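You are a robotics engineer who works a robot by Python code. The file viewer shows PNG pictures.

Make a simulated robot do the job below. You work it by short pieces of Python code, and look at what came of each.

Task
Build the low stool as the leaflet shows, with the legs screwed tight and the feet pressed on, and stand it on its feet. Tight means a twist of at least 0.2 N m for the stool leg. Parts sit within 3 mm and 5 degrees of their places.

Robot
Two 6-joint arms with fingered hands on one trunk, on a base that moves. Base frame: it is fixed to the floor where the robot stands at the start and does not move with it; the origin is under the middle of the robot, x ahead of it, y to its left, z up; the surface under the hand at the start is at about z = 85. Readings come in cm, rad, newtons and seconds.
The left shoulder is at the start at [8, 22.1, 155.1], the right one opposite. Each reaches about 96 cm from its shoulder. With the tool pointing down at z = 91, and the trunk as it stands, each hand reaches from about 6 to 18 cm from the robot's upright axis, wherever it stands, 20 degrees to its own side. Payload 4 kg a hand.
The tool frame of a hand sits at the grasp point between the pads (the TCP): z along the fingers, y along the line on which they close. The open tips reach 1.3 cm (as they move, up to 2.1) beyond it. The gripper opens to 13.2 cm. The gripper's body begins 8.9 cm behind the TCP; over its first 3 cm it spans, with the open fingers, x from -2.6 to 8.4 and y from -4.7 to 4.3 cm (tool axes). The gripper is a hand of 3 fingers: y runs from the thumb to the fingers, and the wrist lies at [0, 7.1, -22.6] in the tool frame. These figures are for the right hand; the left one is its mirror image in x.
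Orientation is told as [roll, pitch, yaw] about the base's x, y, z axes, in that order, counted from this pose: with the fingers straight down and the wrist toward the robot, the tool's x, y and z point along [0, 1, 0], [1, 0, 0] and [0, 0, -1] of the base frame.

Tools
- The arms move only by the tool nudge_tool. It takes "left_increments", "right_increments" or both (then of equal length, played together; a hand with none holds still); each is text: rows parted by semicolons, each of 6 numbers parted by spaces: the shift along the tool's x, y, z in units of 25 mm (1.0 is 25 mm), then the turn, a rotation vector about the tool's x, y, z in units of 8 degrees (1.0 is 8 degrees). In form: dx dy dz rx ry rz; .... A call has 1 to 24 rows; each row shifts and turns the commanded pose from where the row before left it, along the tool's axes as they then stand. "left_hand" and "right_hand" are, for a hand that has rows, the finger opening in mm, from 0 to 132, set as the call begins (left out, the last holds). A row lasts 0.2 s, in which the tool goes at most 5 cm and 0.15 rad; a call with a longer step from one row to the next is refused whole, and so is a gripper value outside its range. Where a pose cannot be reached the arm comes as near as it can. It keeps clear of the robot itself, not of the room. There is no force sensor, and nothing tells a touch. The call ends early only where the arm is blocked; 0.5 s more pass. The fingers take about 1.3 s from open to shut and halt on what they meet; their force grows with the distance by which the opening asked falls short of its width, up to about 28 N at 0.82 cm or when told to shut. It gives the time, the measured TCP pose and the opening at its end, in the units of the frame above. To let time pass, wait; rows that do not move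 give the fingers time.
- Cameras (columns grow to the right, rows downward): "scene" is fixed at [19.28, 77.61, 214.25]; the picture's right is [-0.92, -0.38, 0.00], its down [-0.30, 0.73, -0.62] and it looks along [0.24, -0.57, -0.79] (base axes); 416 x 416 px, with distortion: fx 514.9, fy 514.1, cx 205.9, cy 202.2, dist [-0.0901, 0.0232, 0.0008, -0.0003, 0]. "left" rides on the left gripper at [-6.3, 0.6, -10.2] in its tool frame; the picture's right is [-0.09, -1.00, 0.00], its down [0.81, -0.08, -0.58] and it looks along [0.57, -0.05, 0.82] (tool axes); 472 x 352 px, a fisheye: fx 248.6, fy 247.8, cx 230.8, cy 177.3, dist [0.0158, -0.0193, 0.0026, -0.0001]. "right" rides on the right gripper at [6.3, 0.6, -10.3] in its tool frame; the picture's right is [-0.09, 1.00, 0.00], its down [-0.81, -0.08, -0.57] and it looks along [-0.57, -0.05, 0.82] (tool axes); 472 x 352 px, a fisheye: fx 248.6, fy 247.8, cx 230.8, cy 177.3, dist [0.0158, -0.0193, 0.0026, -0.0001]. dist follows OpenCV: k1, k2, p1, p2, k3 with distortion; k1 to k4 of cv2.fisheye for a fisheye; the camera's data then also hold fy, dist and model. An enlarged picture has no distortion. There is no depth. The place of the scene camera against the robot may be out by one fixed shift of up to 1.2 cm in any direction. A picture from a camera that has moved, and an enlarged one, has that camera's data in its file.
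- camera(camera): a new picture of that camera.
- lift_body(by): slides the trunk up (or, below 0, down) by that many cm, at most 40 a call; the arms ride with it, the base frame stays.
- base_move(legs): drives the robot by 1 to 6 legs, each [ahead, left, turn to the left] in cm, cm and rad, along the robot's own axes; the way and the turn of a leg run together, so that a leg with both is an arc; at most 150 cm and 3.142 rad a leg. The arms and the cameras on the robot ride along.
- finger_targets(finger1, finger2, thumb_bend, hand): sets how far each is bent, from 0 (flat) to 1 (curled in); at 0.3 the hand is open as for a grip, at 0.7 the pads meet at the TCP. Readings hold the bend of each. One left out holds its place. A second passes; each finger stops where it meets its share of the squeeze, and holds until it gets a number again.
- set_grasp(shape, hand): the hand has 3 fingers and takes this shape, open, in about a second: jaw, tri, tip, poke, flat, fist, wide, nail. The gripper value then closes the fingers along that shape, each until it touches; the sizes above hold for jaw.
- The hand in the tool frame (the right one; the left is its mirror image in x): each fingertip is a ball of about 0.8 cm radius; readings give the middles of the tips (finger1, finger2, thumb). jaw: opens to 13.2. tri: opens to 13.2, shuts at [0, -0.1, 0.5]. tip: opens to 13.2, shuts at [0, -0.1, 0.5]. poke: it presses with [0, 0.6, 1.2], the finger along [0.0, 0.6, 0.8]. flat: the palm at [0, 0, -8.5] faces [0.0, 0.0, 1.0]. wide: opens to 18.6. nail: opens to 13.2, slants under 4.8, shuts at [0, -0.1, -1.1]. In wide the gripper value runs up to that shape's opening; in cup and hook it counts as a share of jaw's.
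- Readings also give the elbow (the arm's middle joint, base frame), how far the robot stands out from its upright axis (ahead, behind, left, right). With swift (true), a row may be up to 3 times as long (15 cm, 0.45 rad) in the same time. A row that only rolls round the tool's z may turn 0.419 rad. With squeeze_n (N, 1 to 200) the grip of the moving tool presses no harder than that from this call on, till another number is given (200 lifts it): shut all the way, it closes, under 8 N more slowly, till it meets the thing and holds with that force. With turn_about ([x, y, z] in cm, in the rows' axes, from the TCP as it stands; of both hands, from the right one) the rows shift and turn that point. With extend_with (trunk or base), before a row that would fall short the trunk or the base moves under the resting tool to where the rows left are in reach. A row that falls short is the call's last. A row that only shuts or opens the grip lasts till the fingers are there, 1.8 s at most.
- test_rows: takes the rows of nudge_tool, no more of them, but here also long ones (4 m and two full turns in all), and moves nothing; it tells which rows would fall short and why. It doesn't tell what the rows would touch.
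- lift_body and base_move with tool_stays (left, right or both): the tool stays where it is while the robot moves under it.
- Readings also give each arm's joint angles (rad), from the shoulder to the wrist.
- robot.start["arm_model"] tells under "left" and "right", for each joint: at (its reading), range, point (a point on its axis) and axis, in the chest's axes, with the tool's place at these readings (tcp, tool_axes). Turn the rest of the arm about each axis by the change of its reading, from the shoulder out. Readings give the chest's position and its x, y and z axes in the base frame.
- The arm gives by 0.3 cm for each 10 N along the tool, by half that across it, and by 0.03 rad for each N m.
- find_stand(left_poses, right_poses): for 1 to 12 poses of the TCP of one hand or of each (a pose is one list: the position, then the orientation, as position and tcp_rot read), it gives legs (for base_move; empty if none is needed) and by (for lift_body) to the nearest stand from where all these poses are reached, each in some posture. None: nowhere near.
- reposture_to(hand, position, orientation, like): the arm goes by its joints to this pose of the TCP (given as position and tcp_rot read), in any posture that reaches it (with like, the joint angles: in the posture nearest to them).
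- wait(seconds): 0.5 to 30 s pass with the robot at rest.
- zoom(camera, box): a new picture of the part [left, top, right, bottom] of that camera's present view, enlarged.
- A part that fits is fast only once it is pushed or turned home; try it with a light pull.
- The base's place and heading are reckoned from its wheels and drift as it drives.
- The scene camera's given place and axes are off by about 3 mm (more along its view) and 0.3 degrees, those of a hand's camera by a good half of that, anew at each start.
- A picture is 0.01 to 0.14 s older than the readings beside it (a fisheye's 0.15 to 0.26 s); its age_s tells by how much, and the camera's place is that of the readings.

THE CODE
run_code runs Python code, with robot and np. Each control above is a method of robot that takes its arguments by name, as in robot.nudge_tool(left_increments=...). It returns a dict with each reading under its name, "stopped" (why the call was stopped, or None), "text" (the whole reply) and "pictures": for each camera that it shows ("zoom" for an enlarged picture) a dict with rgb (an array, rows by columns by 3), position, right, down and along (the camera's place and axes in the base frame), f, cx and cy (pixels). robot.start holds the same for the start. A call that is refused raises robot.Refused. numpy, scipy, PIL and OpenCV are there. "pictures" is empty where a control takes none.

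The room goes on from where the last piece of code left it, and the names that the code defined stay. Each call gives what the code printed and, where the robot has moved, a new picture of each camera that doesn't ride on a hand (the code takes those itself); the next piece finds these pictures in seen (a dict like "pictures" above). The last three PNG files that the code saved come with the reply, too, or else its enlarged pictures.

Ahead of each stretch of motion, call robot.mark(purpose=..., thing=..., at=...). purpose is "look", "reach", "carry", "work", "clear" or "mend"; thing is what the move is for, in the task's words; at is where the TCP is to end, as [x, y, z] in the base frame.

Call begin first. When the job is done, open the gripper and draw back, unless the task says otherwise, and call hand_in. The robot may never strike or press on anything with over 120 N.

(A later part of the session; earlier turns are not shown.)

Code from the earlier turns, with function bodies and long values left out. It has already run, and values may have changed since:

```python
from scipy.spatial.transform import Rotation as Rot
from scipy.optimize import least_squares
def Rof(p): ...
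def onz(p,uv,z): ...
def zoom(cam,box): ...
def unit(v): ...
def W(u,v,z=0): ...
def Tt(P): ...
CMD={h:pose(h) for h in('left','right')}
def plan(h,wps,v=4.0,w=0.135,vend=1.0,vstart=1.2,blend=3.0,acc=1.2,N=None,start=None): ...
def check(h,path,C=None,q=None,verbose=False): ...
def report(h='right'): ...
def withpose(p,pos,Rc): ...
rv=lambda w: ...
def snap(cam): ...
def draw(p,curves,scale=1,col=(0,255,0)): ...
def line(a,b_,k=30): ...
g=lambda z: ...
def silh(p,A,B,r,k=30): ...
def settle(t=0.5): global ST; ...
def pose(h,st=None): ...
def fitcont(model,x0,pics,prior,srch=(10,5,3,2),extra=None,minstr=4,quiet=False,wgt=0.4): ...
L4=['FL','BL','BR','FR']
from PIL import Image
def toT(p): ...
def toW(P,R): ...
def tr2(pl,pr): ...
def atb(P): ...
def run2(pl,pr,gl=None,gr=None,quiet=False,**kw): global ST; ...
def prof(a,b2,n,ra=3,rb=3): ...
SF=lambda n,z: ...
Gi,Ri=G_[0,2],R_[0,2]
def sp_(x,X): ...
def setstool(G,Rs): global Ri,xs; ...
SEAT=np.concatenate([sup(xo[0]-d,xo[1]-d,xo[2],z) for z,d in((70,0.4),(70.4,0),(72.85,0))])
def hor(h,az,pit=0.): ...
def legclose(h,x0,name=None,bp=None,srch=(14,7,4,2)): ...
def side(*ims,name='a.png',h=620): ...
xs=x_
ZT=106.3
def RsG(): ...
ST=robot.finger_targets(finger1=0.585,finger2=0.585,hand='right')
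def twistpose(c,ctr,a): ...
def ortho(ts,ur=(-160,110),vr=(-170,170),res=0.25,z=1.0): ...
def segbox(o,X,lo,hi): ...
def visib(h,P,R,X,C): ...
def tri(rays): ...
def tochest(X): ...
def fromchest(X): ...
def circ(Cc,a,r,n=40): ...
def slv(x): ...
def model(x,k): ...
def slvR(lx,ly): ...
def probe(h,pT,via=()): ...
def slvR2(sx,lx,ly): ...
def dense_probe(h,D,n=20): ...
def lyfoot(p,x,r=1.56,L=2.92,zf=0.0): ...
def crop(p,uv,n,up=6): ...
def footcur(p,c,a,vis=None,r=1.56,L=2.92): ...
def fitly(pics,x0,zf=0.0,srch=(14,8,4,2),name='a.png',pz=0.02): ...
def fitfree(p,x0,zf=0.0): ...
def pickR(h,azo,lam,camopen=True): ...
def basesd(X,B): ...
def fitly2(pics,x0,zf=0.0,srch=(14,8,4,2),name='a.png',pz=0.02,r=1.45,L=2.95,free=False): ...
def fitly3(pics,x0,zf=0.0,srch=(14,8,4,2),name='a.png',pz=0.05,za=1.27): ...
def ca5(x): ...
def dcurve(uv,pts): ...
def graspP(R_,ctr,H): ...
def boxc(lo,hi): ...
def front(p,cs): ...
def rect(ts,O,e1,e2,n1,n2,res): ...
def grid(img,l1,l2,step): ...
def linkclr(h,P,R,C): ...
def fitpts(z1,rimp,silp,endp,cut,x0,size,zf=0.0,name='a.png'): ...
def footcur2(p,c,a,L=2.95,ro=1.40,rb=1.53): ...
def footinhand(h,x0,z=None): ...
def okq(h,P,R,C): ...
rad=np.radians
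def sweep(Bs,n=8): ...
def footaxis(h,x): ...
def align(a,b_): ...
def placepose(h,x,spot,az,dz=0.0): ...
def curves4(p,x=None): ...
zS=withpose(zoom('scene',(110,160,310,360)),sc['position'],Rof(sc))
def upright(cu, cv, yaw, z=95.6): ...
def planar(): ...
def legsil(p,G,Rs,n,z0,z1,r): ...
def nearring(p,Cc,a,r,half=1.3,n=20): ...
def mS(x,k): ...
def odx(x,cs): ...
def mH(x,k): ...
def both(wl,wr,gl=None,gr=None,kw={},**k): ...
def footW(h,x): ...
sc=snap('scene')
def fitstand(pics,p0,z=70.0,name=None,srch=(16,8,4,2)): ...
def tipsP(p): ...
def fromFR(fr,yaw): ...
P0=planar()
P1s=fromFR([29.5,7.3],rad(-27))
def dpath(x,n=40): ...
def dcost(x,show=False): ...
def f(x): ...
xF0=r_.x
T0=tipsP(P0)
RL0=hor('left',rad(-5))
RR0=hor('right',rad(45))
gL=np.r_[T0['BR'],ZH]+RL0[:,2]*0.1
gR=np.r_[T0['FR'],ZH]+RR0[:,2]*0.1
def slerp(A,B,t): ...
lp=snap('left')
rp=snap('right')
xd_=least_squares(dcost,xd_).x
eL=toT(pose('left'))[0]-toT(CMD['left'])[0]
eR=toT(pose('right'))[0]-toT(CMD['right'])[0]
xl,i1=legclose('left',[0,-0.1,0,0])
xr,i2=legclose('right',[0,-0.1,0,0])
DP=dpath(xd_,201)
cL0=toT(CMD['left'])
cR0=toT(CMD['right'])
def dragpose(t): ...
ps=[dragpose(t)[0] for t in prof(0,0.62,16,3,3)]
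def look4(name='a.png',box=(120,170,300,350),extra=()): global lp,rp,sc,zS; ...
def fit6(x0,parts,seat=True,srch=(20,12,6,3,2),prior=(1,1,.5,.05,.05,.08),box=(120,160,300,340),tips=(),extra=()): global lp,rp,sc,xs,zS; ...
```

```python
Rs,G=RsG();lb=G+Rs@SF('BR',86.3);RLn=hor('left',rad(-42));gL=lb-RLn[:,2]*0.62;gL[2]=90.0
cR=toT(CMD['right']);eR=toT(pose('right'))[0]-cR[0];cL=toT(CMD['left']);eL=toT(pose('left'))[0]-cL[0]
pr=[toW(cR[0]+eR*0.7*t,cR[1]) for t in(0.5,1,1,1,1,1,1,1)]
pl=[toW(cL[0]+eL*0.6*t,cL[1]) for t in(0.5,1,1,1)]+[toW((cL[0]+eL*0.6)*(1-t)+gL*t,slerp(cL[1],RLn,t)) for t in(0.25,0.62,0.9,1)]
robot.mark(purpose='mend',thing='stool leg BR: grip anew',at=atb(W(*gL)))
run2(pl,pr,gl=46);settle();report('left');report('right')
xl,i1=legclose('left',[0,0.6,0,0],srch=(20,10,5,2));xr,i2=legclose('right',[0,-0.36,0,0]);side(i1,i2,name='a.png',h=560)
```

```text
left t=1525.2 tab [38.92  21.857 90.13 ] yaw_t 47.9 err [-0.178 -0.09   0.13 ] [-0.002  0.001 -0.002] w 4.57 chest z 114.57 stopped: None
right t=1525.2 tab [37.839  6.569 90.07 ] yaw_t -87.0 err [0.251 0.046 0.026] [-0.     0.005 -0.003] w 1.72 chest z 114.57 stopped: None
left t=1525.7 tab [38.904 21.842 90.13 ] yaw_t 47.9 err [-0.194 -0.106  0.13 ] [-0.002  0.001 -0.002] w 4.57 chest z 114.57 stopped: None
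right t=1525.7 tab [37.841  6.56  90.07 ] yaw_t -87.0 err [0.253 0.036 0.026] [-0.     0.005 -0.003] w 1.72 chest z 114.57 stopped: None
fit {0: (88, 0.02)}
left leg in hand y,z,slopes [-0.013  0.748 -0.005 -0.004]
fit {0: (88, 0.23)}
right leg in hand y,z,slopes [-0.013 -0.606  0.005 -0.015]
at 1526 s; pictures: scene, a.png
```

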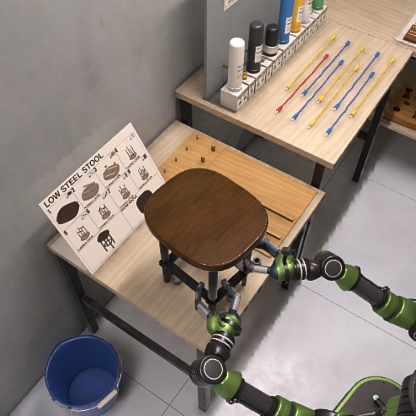

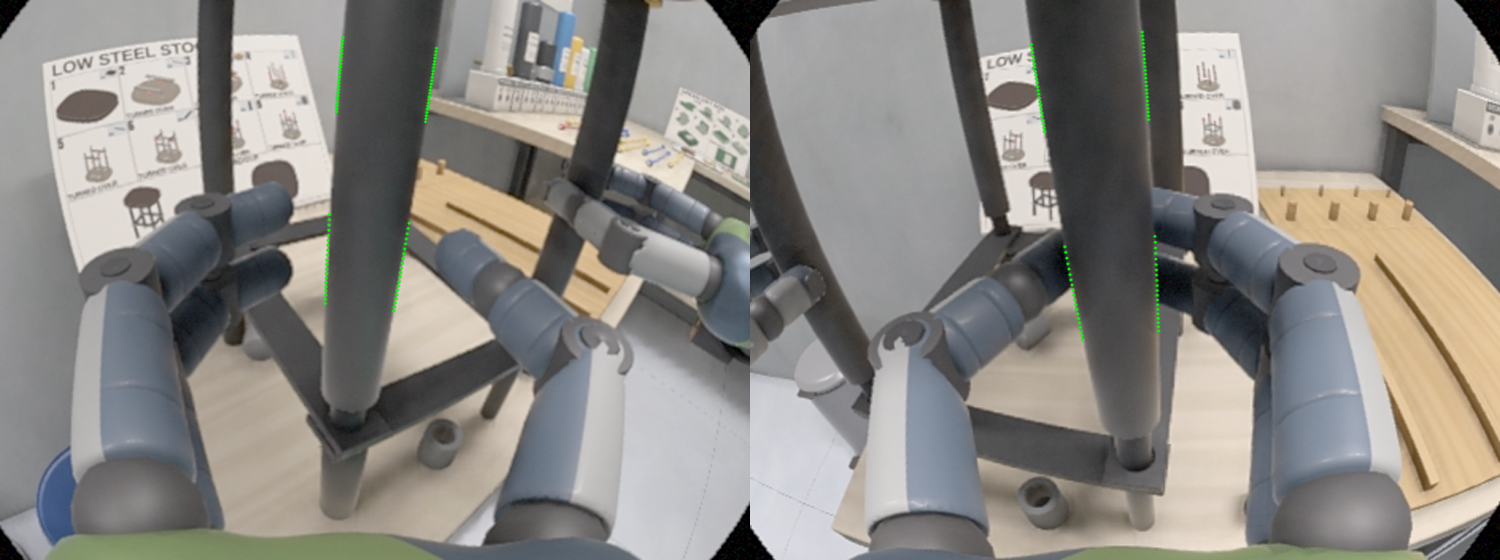

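```python
cL=toT(CMD['left']);cR=toT(CMD['right']);PRa,RRa=toT(pose('right'));legR=PRa+RRa@np.array([0,xr[0],xr[1]])
tL=cL[0]+cL[1][:,2]*0.42;tR=legR-cR[1][:,2]*0.35;tR[2]=90.0
run2([toW(cL[0]+(tL-cL[0])*t,cL[1]) for t in(0.5,1,1,1)],[toW(cR[0]+(tR-cR[0])*t,cR[1]) for t in(0,0.3,0.8,1)],gr=40,quiet=True)
run2([CMD['left']]*4,[CMD['right']]*4,gl=0,gr=0)
xl,i1=legclose('left',[0,0.3,0,0]);xr,i2=legclose('right',[0,0.3,0,0])
def twist2(aL,aR,n):
    out=[]
    for h,x_,a in(('left',xl,aL),('right',xr,aR)):
        c=toT(CMD[h]);P_,R_=toT(pose(h));c0=c[0]+R_@np.array([0,x_[0],x_[1]]);out.append([twistpose(c,c0,t) for t in prof(0,a,n,2,2)])
    run2(*out)
print(xl,xr)
if abs(xl[1]-0.25)<0.35 and abs(xr[1]-0.25)<0.35:
    robot.mark(purpose='mend',thing='stool legs FR and BR: twist tight again',at=atb(CMD['right'][0]))
    twist2(0.4,0.8,9);settle();report('left');report('right')
xl,i1=legclose('left',xl);xr,i2=legclose('right',xr);side(i1,i2,name='a.png',h=560)
```

```text
left t=1529.1 tab [39.309 21.509 90.16 ] yaw_t 47.8 err [-0.101 -0.157  0.16 ] [-0.     0.003 -0.004] w 2.05 chest z 114.64 stopped: None
right t=1529.1 tab [37.119  6.543 90.23 ] yaw_t -87.0 err [0.233 0.021 0.23 ] [-0.     0.003 -0.003] w 2.05 chest z 114.64 stopped: None
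fit {0: (88, 0.23)}
left leg in hand y,z,slopes [ 0.083  0.179 -0.005 -0.005]
fit {0: (88, 0.26)}
right leg in hand y,z,slopes [-0.04  -0.021  0.009 -0.032]
[ 0.083  0.179 -0.005 -0.005] [-0.04  -0.021  0.009 -0.032]
left t=1531.4 tab [39.229 21.424 90.13 ] yaw_t 70.1 err [-0.173 -0.164  0.13 ] [ 0.     0.001 -0.014] w 2.05 chest z 114.49 stopped: None
right t=1531.4 tab [37.531  7.033 90.11 ] yaw_t -41.9 err [0.624 0.483 0.11 ] [ 0.     0.001 -0.015] w 1.79 chest z 114.49 stopped: None
left t=1531.9 tab [39.219 21.422 90.13 ] yaw_t 70.1 err [-0.183 -0.167  0.13 ] [ 0.001  0.002 -0.015] w 2.05 chest z 114.49 stopped: None
right t=1531.9 tab [37.531  7.033 90.11 ] yaw_t -41.9 err [0.624 0.483 0.11 ] [-0.001  0.003 -0.015] w 1.79 chest z 114.49 stopped: None
fit {0: (88, 0.17)}
left leg in hand y,z,slopes [ 0.245 -0.138 -0.002 -0.011]
fit {0: (88, 0.22)}
right leg in hand y,z,slopes [-0.022 -0.398 -0.001 -0.028]
at 1532 s; pictures: scene, a.png
```

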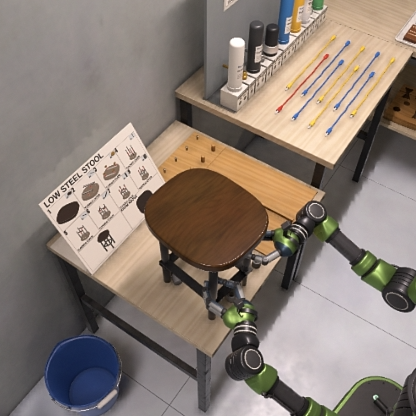

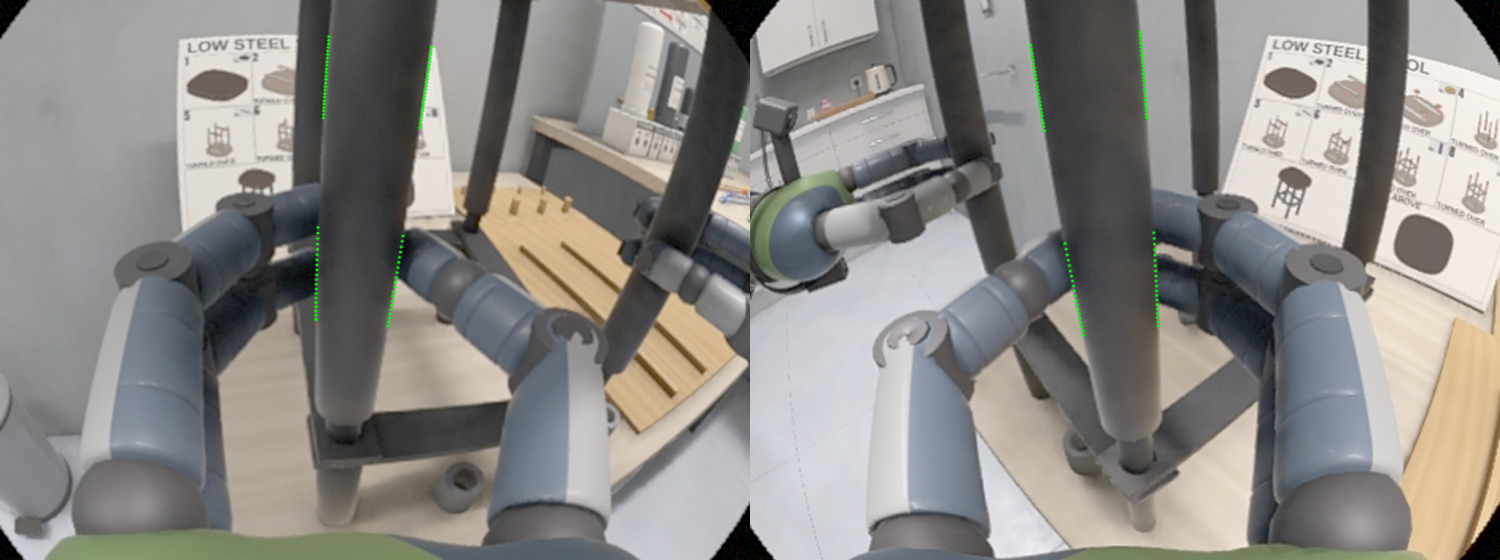

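```python
PARTS={'scene':[('BL',88,92,1.24),('BL',100,106,1.25),('FR',101,106,0.79)],'right':[('BL',80,88,1.24),('FR',80,84,1.24),('FR',89,93,1.24),('BR',78,84,1.24),('FL',78,86,1.24)],'left':[('FL',80,90,1.24),('BR',81,84,1.24),('BR',89,93,1.24),('FR',78,83,1.24)]}
fit6(xs.copy(),PARTS)
def setgrips():
    global GR
    Rs,G=RsG();GR={}
    for h,x_,n in(('left',xl,'BR'),('right',xr,'FR')):
        P_,R_=toT(pose(h));GR[h]=(np.array([0,x_[0],x_[1]]),R_,planar()[2],n,toT(CMD[h])[0][2])
def handsfor(p,lead=(0,0)):
    T=tipsP(p);out=[]
    for h,ld in zip(('left','right'),lead):
        lt,R_,y0,n,z=GR[h];Rn=rv([0,0,p[2]-y0])@R_;P_=np.r_[T[n],z]-Rn@lt+ld;P_[2]=z;out.append(toW(P_,Rn))
    return out
def fromBR(br,yaw): t=tipsP([0,0,yaw]);return np.r_[np.array(br)-t['BR'],yaw]
def blendto(ps):
    # ps: list of (left,right) targets; fade the present CMD offset out over the first rows
    out=[]
    for j,h in enumerate(('left','right')):
        p0=ps[0][j];dP=CMD[h][0]-p0[0];dR=Rot.from_matrix(CMD[h][1]@p0[1].T).as_rotvec();n=len(ps)-1
        out.append([(p[j][0]+dP*max(0,1-i/min(n,4)),rv(dR*max(0,1-i/min(n,4)))@p[j][1]) for i,p in enumerate(ps)][1:])
    return out
setgrips();pa=planar();pb=fromBR(tipsP(pa)['BR']+[0.9,-0.5],pa[2]-rad(10.5));print(tipsP(pa),tipsP(pb))
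```

```text
fit {0: (183, 0.61), 1: (150, 0.31), 2: (109, 0.54)}
planar [47.65 12.84] yaw -8.2 tilt 0.1 {'FL': [56.0, 3.99, 70.31], 'BL': [58.15, 18.89, 70.28], 'BR': [39.37, 21.57, 70.25], 'FR': [37.26, 6.71, 70.27]}
left BR in tool [0.   0.21 0.05] [ 1.    -0.001  0.004]
right FR in tool [ 0.   -0.03 -0.41] [-1.     0.003  0.002]
{'FL': array([55.951,  4.029]), 'BL': array([58.117, 18.922]), 'BR': array([39.34 , 21.629]), 'FR': array([37.211,  6.774])} {'FL': array([53.366,  0.796]), 'BL': array([58.21 , 15.045]), 'BR': array([40.24 , 21.129]), 'FR': array([35.439,  6.91 ])}
at 1532 s; pictures: b.png, a.png
```

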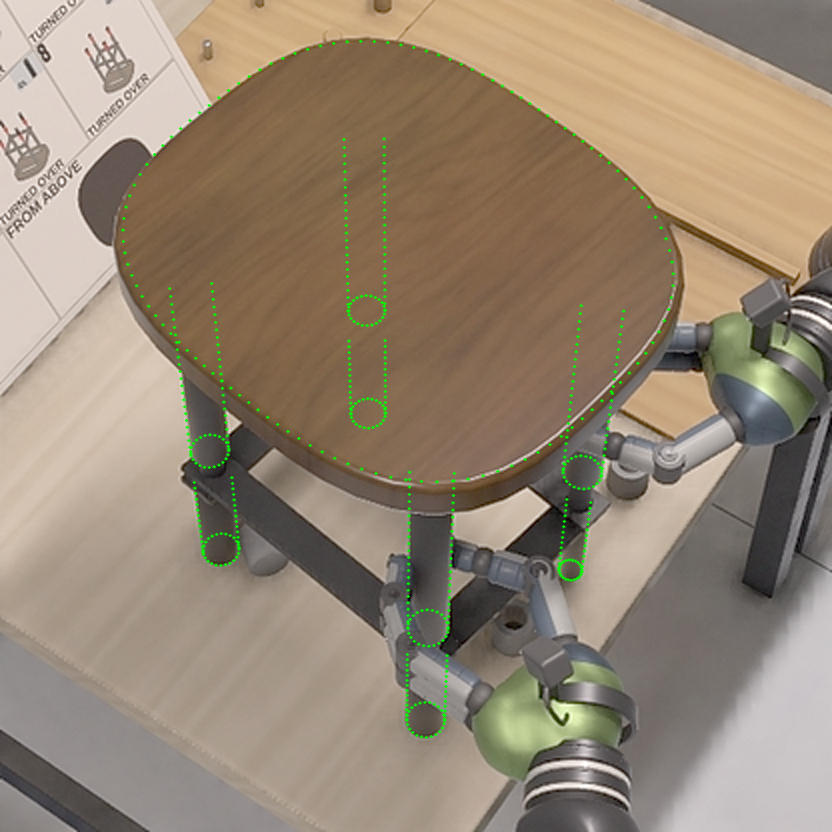

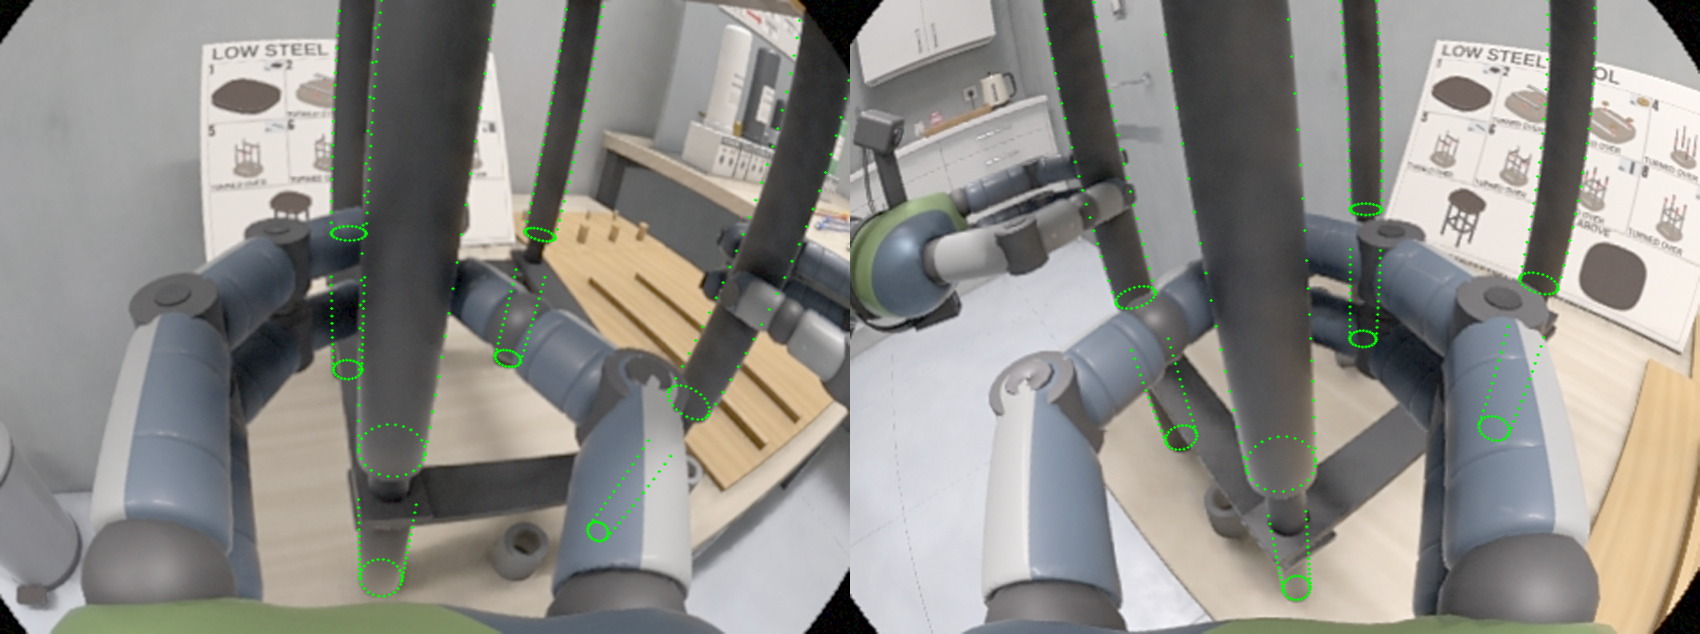

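```python
ps=[handsfor(pa+(pb-pa)*t,lead=(np.array([0.2,-0.15,0]),np.array([-0.35,-0.1,0]))) for t in np.r_[0,prof(0,1,7,2,2)]]
robot.mark(purpose='mend',thing='stool: bring its FR leg over the table edge for the sleeve',at=atb(handsfor(P1s)[1][0]))
run2(*blendto(ps));settle();setstool(*upright(*pb,95.75));fit6(xs.copy(),PARTS)
```

```text
left t=1533.8 tab [40.472 20.258 90.2  ] yaw_t 59.7 err [ 0.038 -0.44   0.2  ] [0.001 0.003 0.002] w 0.84 chest z 114.56 stopped: None
right t=1533.8 tab [36.083  7.196 90.14 ] yaw_t -52.4 err [0.664 0.16  0.14 ] [-0.001 -0.003 -0.001] w 1.78 chest z 114.56 stopped: None
fit {0: (183, 0.73), 1: (150, 0.24), 2: (109, 0.47)}
planar [46.54 12.05] yaw -12.1 tilt 0.2 {'FL': [54.31, 2.65, 70.25], 'BL': [57.46, 17.37, 70.22], 'BR': [38.91, 21.31, 70.15], 'FR': [35.8, 6.63, 70.18]}
left BR in tool [ 0.    0.13 -1.95] [1.    0.001 0.009]
right FR in tool [ 0.   0.2 -0.6] [-1.     0.002  0.002]
at 1534 s; pictures: scene, b.png, a.png
```

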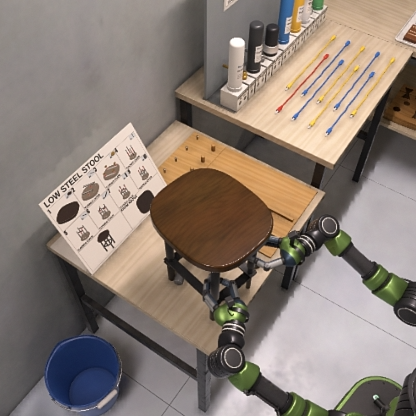

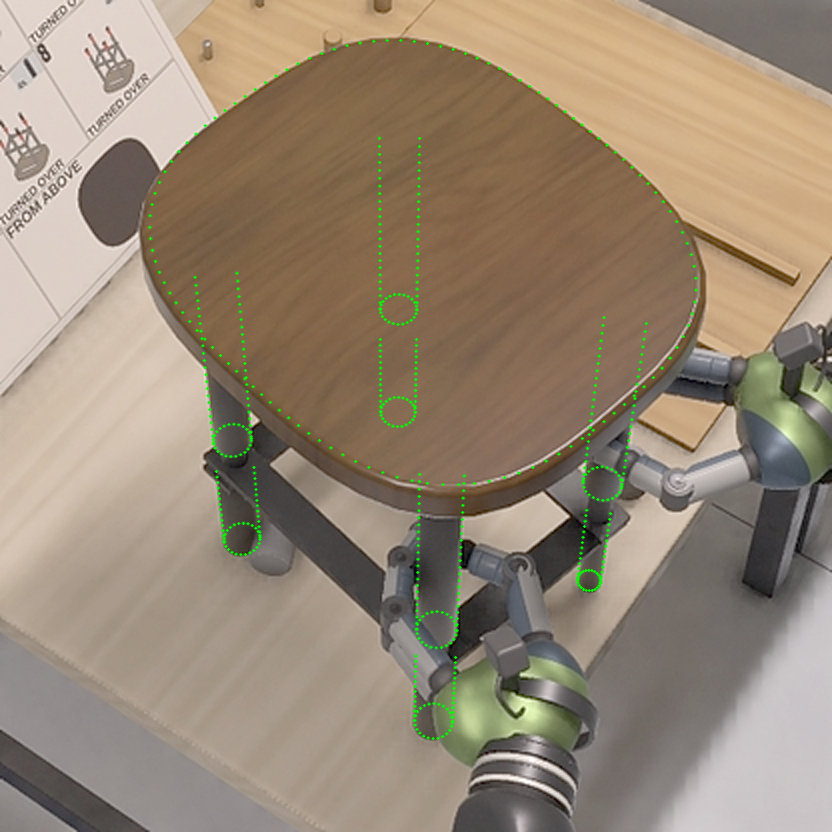

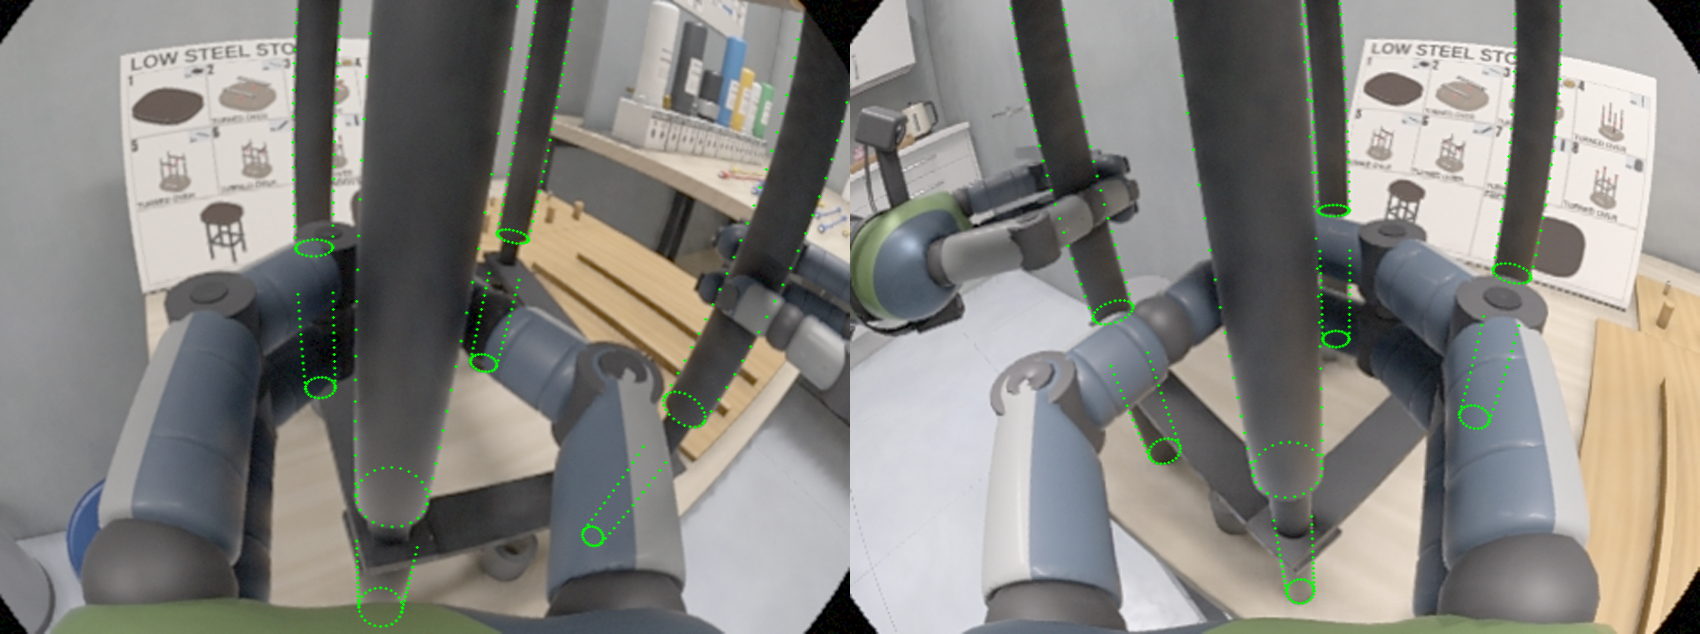

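```python
Rs,G=RsG();P_,R_=toT(pose('right'));a=R_.T@(G+Rs@SF('FR',86.3)-P_);xr=np.array([a[1],a[2],0,0]);xl=np.array([0,-7.2,0,0]);setgrips()
pa=planar();pb=fromBR(tipsP(pa)['BR']+[0.9,-0.5],rad(-21));print(tipsP(pb))
def handsfor2(p,lead):
    T=tipsP(p);out=[]
    for h,ld in zip(('left','right'),lead):
        lt,R_,y0,n,z=GR[h];Rn=R_ if h=='left' else rv([0,0,0.5*(p[2]-y0)])@R_;P_=np.r_[T[n],z]-Rn@lt+ld;P_[2]=z;out.append(toW(P_,Rn))
    return out
l0=handsfor2(pa,(np.zeros(3),np.array([-0.35,-0.1,0])))
pl=plan('left',[l0[0]],v=2.0,vend=0.5,acc=0.6,N=4);pr=[(CMD['right'][0]+(l0[1][0]-CMD['right'][0])*t,CMD['right'][1]) for t in(0.5,1,1,1)]
ps=[handsfor2(pa+(pb-pa)*t,(np.array([0.4,-0.2,0])*min(1,2*t),np.array([-0.35-0.2*min(1,2*t),-0.1,0]))) for t in prof(0,1,7,2,2)]
run2(pl+[p[0] for p in ps],pr+[p[1] for p in ps]);settle();setstool(*upright(*pb,95.75))
PARTS={'scene':[('BL',88,92,1.24),('BL',100,106,1.25),('FR',101,106,0.79)],'right':[('BL',80,88,1.24),('FR',80,84,1.24),('FR',89,93,1.24),('BR',78,82,1.24),('FL',78,86,1.24)]}
fit6(xs.copy(),PARTS)
```

```text
{'FL': array([52.053,  0.056]), 'BL': array([57.454, 14.103]), 'BR': array([39.738, 20.89 ]), 'FR': array([34.381,  6.871])}
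left t=1536.8 tab [45.93  17.153 90.07 ] yaw_t 60.1 err [-0.424  0.096  0.07 ] [-0.003 -0.003  0.007] w 0.01 chest z 114.59 stopped: None
right t=1536.8 tab [35.157  7.309 90.13 ] yaw_t -57.0 err [0.938 0.044 0.13 ] [-0.005  0.    -0.003] w 1.44 chest z 114.59 stopped: None
fit {0: (183, 0.54), 1: (140, 0.26)}
planar [46.04 11.1 ] yaw -16.5 tilt 0.2 {'FL': [52.99, 1.14, 70.27], 'BL': [57.24, 15.58, 70.23], 'BR': [39.04, 20.92, 70.23], 'FR': [34.82, 6.51, 70.27]}
left BR in tool [ 0.   -0.14 -7.88] [ 1.    -0.002  0.004]
right FR in tool [ 0.    0.46 -0.68] [-1.    -0.004  0.002]
at 1537 s; pictures: scene, b.png, a.png
```

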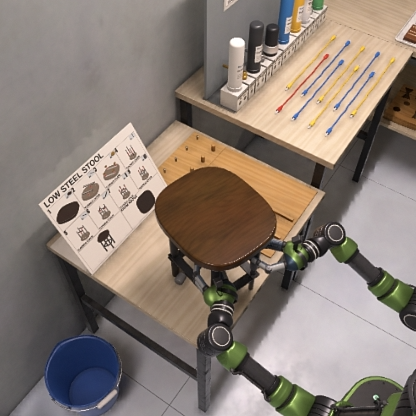

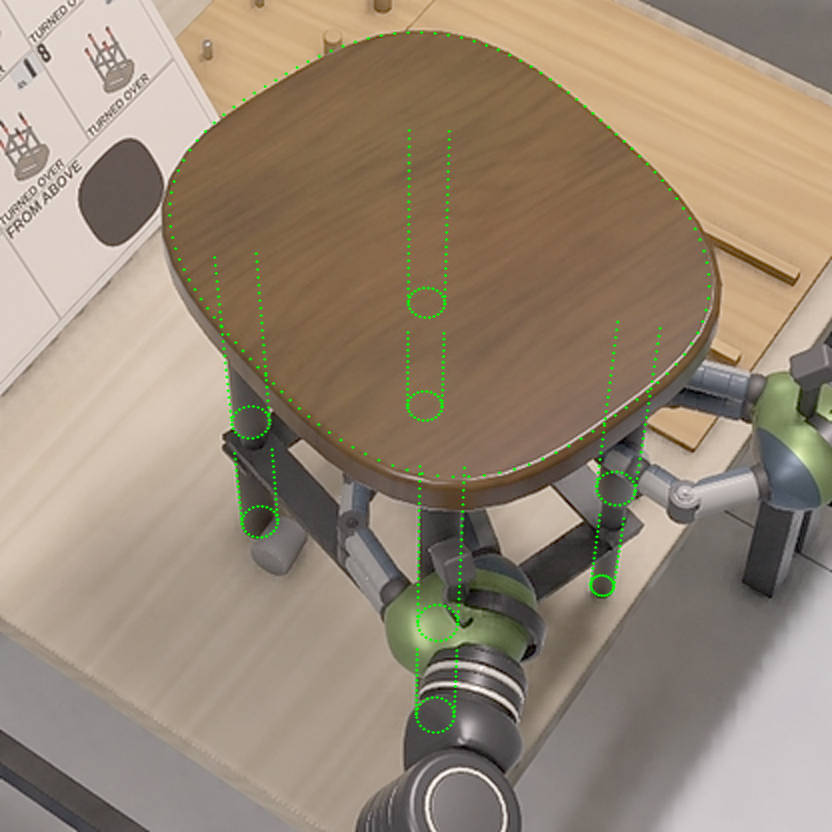

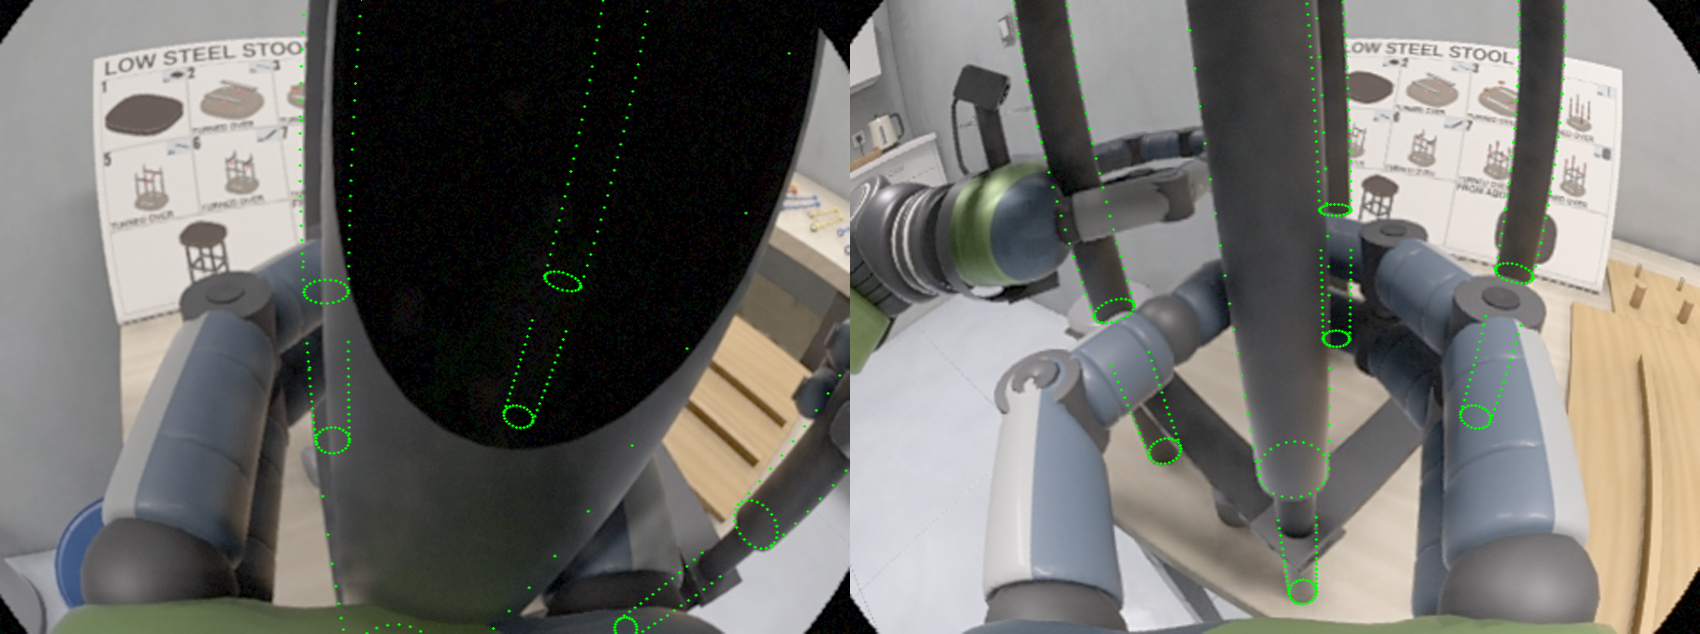

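```python
def regrip_from_fit():
    global xl,xr
    Rs,G=RsG();o=[]
    for h,n in(('left','BR'),('right','FR')):
        P_,R_=toT(pose(h));a=R_.T@(G+Rs@SF(n,80)-P_);d=R_.T@Rs[:,2];a=a-d*a[0]/d[0];o.append(np.array([a[1],a[2],0,0]))
    xl,xr=o;setgrips()
regrip_from_fit();pa=planar();P1s=fromFR([29.5,6.6],rad(-27));pm=fromFR([32.7,6.4],rad(-22.5));print(tipsP(pm),tipsP(P1s))
sp=__import__('scipy.interpolate',fromlist=['x']).CubicSpline([0,0.45,1],[pa,pm,P1s],axis=0)
eL=toT(CMD['left'])[0]-toT(pose('left'))[0];eR=toT(CMD['right'])[0]-toT(pose('right'))[0];eL[2]=eR[2]=0
def hp3(t):
    p=sp(t);T=tipsP(p);out=[]
    for h,ld in(('left',eL*(1-0.35*t)),('right',eR*(1-0.15*t))):
        lt,R_,y0,n,z=GR[h];Rn=R_ if h=='left' else rv([0,0,0.9*(p[2]-y0)])@R_;P_=np.r_[T[n],z]-Rn@lt+ld;P_[2]=z+(0.35*np.clip((t-0.2)/0.3,0,1) if h=='right' else 0);out.append(toW(P_,Rn))
    return out
ps=[hp3(t) for t in prof(0,1,12,2,3)]
run2([p[0] for p in ps],[p[1] for p in ps]);settle();setstool(*upright(*P1s,95.75))
edge=[line(W(32.45,-42,70),W(32.45,31,70),120)]
fit6(xs.copy(),PARTS,extra=edge);print(ST['right_fingertips'])
```

```text
{'FL': array([50.187, -0.875]), 'BL': array([55.954, 13.026]), 'BR': array([38.422, 20.274]), 'FR': array([32.7,  6.4])} {'FL': array([46.363, -2.025]), 'BL': array([53.202, 11.381]), 'BR': array([36.293, 19.982]), 'FR': array([29.5,  6.6])}
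left t=1540.1 tab [43.013 15.852 89.83 ] yaw_t 60.9 err [-0.441 -0.251 -0.17 ] [-0.002 -0.012  0.015] w 0.01 chest z 114.49 stopped: None
right t=1540.1 tab [29.58   7.118 90.36 ] yaw_t -66.2 err [ 0.434 -0.126  0.01 ] [-0.001  0.005  0.004] w 0.32 chest z 114.49 stopped: None
fit {0: (102, 0.88), 1: (91, 0.81)}
planar [40.01  8.21] yaw -31.7 tilt 5.4 {'FL': [45.87, -4.74, 70.93], 'BL': [53.8, 8.06, 70.68], 'BR': [37.71, 17.96, 68.93], 'FR': [29.83, 5.18, 69.18]}
left BR in tool [ 0.   -0.31 -7.57] [ 0.996 -0.023  0.082]
right FR in tool [ 0.    0.06 -1.36] [-0.996  0.08   0.048]
[[1.22, 0.03, 0.09], [-1.28, 0.27, 0.47], [-0.02, -0.1, -0.06]]
at 1541 s; pictures: scene, b.png, a.png
```

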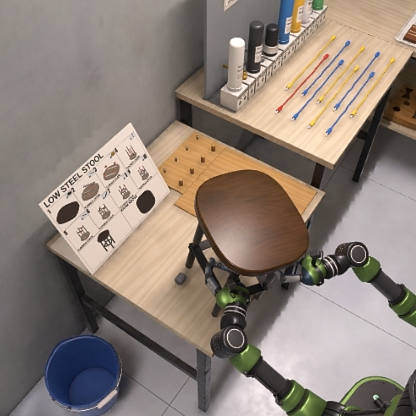

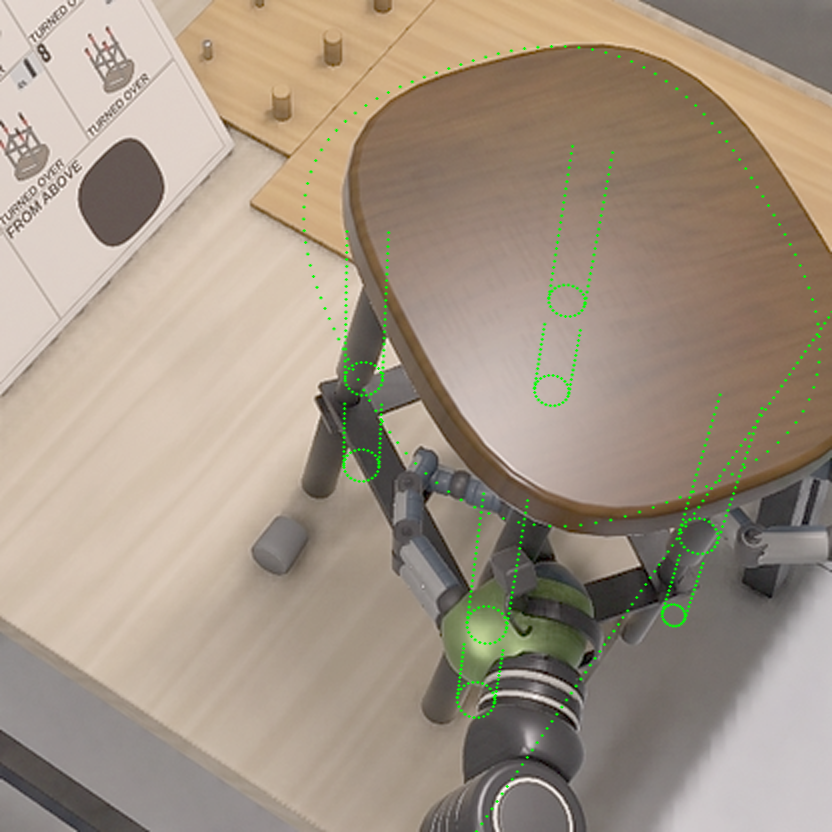

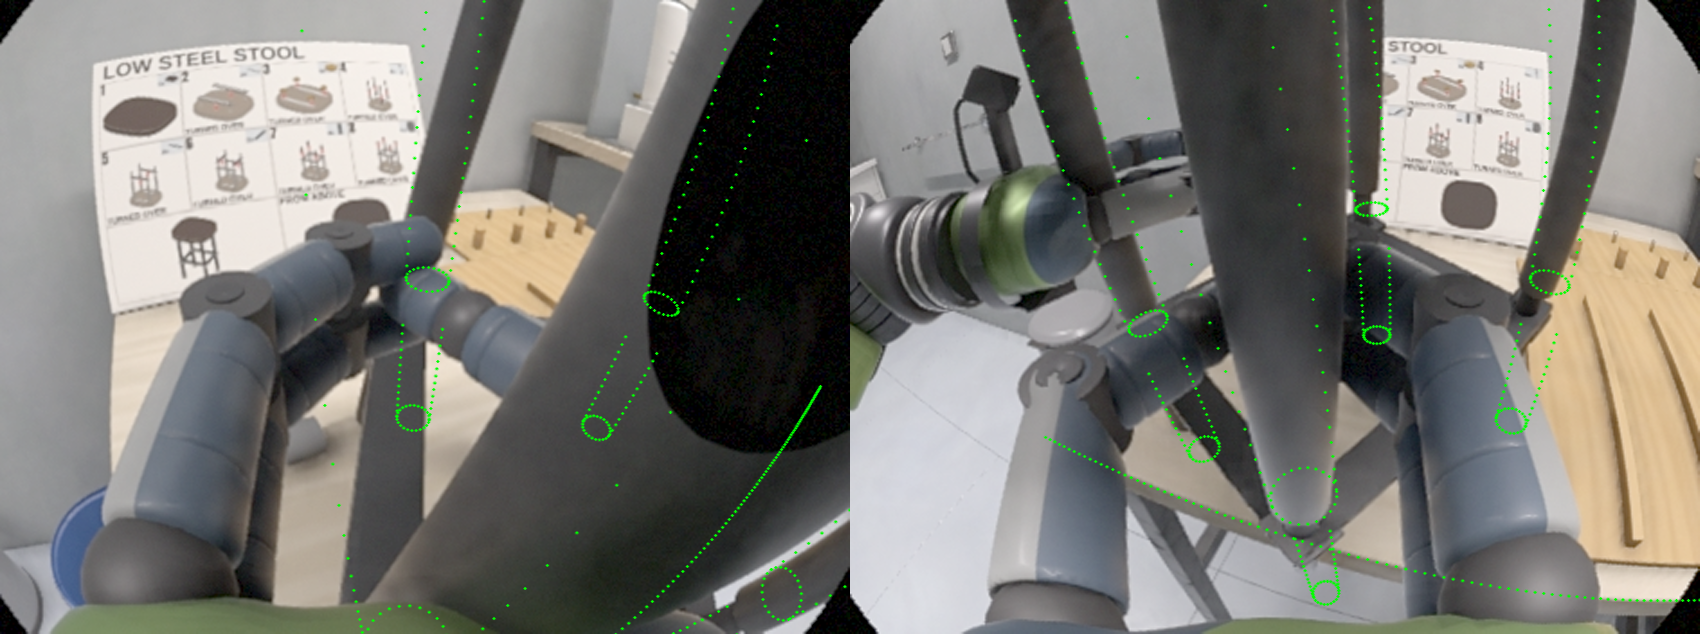

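```python
k=zS['rgb'].shape[0]/832
bBR=Tt(onz(zS,np.array((440,707))*k,70.1));bBL=Tt(onz(zS,np.array((317,482))*k,70.1));print(bBR,bBL,Tt(onz(zS,np.array((634,632))*k,68)))
yaw=np.arctan2(*(bBL-bBR)[1::-1]);p_=fromBR(bBR[:2],yaw);G,Rs=upright(*p_);T=tipsP(p_);axd=unit(np.r_[T['FL']-T['BR'],0]);o=np.r_[T['BR'],70]
Q=rv(axd*rad(10));
if (o+Q@(np.r_[T['FR'],70]-o))[2]>70: Q=Q.T
setstool(o+Q@(G-o),Q@Rs)
PARTS2={'scene':[('BL',86,92,1.24),('BL',100,106,1.25),('FR',102,106,0.79),('BR',103,106,1.25)],'right':[('BL',80,88,1.24),('FR',80,83,1.24),('FR',88,93,1.24),('BR',78,82,1.24),('FL',78,90,1.24)],'left':[('BL',81,90,1.24)]}
fit6(xs.copy(),PARTS2,extra=edge,srch=(30,20,12,6,3,2),box=(140,160,330,350),tips=[('BR',70.2),('FL',70.2)])
```

```text
[39.023 20.242 70.1  ] [55.726 10.681 70.1  ] [31.578  7.25  68.   ]
fit {0: (210, 0.48), 1: (159, 0.25), 2: (44, 0.24)}
planar [39.06  7.11] yaw -31.0 tilt 10.9 {'FL': [47.92, -2.41, 70.19], 'BL': [55.35, 10.48, 72.43], 'BR': [39.19, 20.16, 70.21], 'FR': [31.8, 7.28, 67.98]}
left BR in tool [ 0.   -1.   -7.83] [0.983 0.143 0.111]
right FR in tool [ 0.    0.56 -2.19] [-0.98   0.003  0.198]
at 1541 s; pictures: b.png, a.png
```

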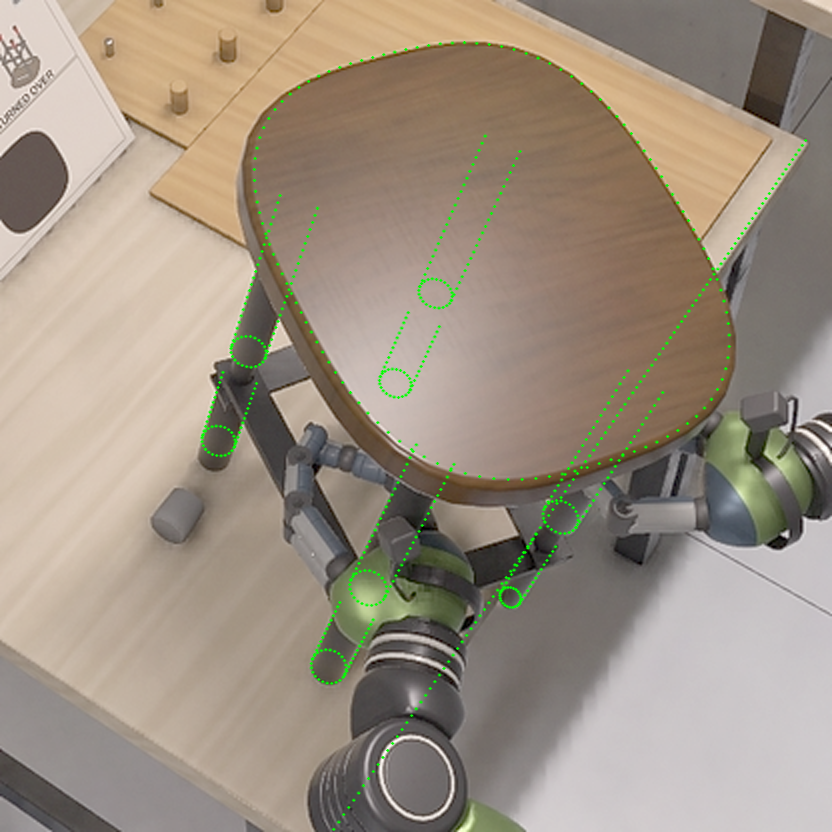

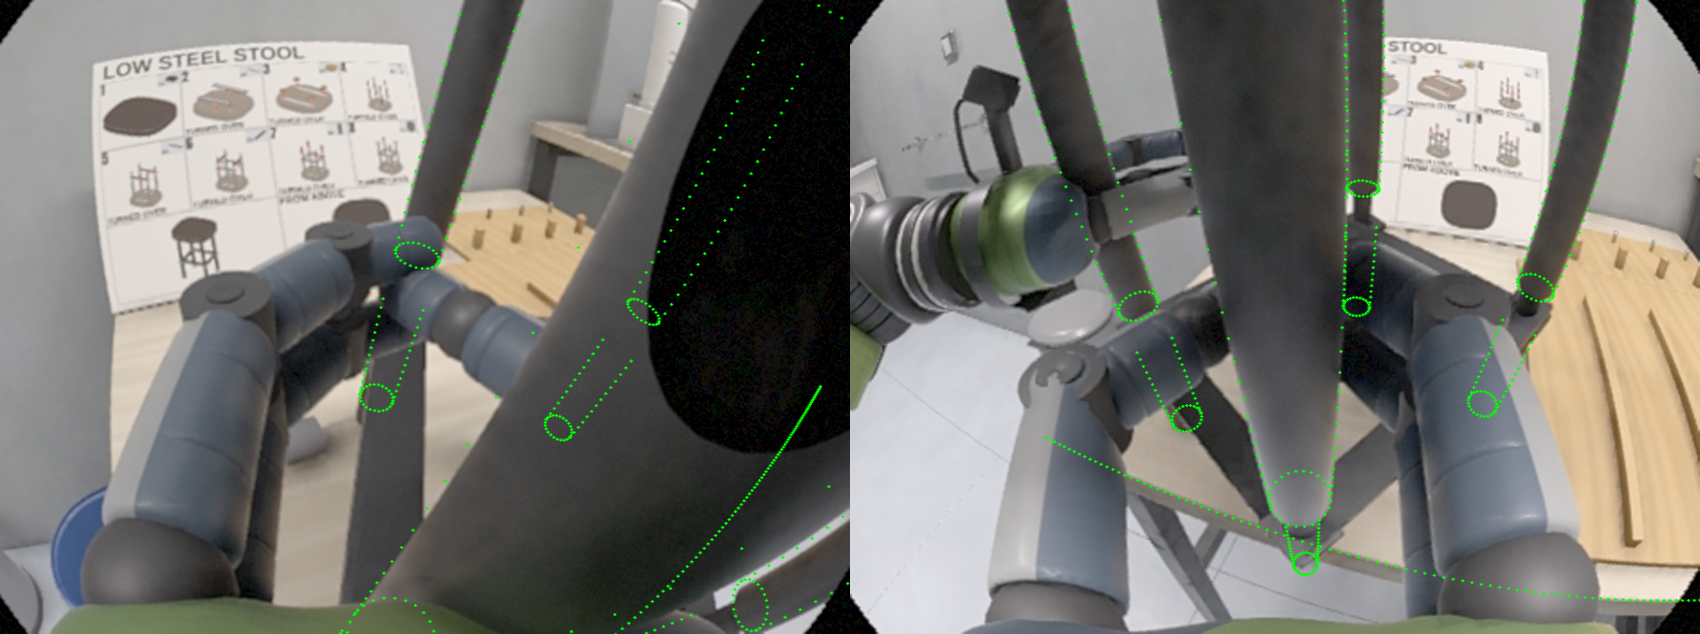

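```python
Rs,G=RsG();tB=G+Rs@SF('BR',ZT);tF=G+Rs@SF('FL',ZT);axd=unit((tF-tB)*[1,1,0]);tilt=np.arccos(-Rs[2,2])
sg=1 if (rv(axd*tilt)@Rs)[2,2]<-0.999 else -1;print(sg,(rv(axd*sg*tilt)@Rs)[:,2])
def untip(f): Q=rv(axd*sg*tilt*f);return tB+Q@(G-tB),Q@Rs
def legat(GR_,n,z): G_,R_=GR_;t=G_+R_@SF(n,ZT);return t+R_[:,2]*(z-t[2])/R_[2,2]
cL=toT(CMD['left']);cR=toT(CMD['right']);PL,RL_=toT(pose('left'));PRa,RRa=toT(pose('right'))
pl=[];pr=[]
for i,f in enumerate(np.r_[0,0,prof(0,1,8,2,3)]):
    dl=legat(untip(f),'BR',90)-legat((G,Rs),'BR',90);dr=legat(untip(f),'FR',90)-legat((G,Rs),'FR',90)
    pl.append(toW(cL[0]+dl+f*np.array([-0.2,-0.25,0]),cL[1]));pr.append(toW(cR[0]+dr+(PRa-cR[0])*0.6*min(1,(i+1)/2)-cR[1][:,2]*1.6*f,cR[1]))
print(Tt(pl[-1][0]),Tt(pr[-1][0]),legat(untip(1),'FR',70))
robot.mark(purpose='mend',thing='stool: push it upright again',at=atb(pl[-1][0]))
run2(pl,pr,gr=50);settle();setstool(*untip(1))
PARTS2={'scene':[('BL',86,92,1.24),('BL',100,106,1.25),('FR',102,106,0.79)],'right':[('BL',80,88,1.24),('FR',80,83,1.24),('FR',88,93,1.24),('BR',78,82,1.24),('FL',78,88,1.24)]}
fit6(xs.copy(),PARTS2,extra=edge,box=(140,160,330,350),tips=[('BR',70.2),('FL',70.2)])
```

```text
-1 [-0.     0.001 -1.   ]
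[46.81 17.23 90.  ] [31.685  7.977 90.356] [31.603  7.207 70.   ]
left t=1543.1 tab [46.574 17.189 90.07 ] yaw_t 60.3 err [-0.236 -0.041  0.07 ] [0.002 0.002 0.005] w 0.01 chest z 114.62 stopped: None
right t=1543.1 tab [31.811  7.789 90.47 ] yaw_t -66.4 err [ 0.126 -0.188  0.114] [-0.     0.003  0.002] w 5.03 chest z 114.62 stopped: None
fit {0: (172, 0.56), 1: (150, 0.23)}
planar [43.67  8.91] yaw -30.6 tilt 0.1 {'FL': [48.04, -2.38, 70.2], 'BL': [55.7, 10.57, 70.22], 'BR': [39.35, 20.21, 70.19], 'FR': [31.75, 7.27, 70.18]}
left BR in tool [ 0.   -0.99 -7.79] [1.    0.001 0.009]
right FR in tool [ 0.    0.44 -0.3 ] [-1.    -0.005  0.008]
at 1544 s; pictures: scene, b.png, a.png
```

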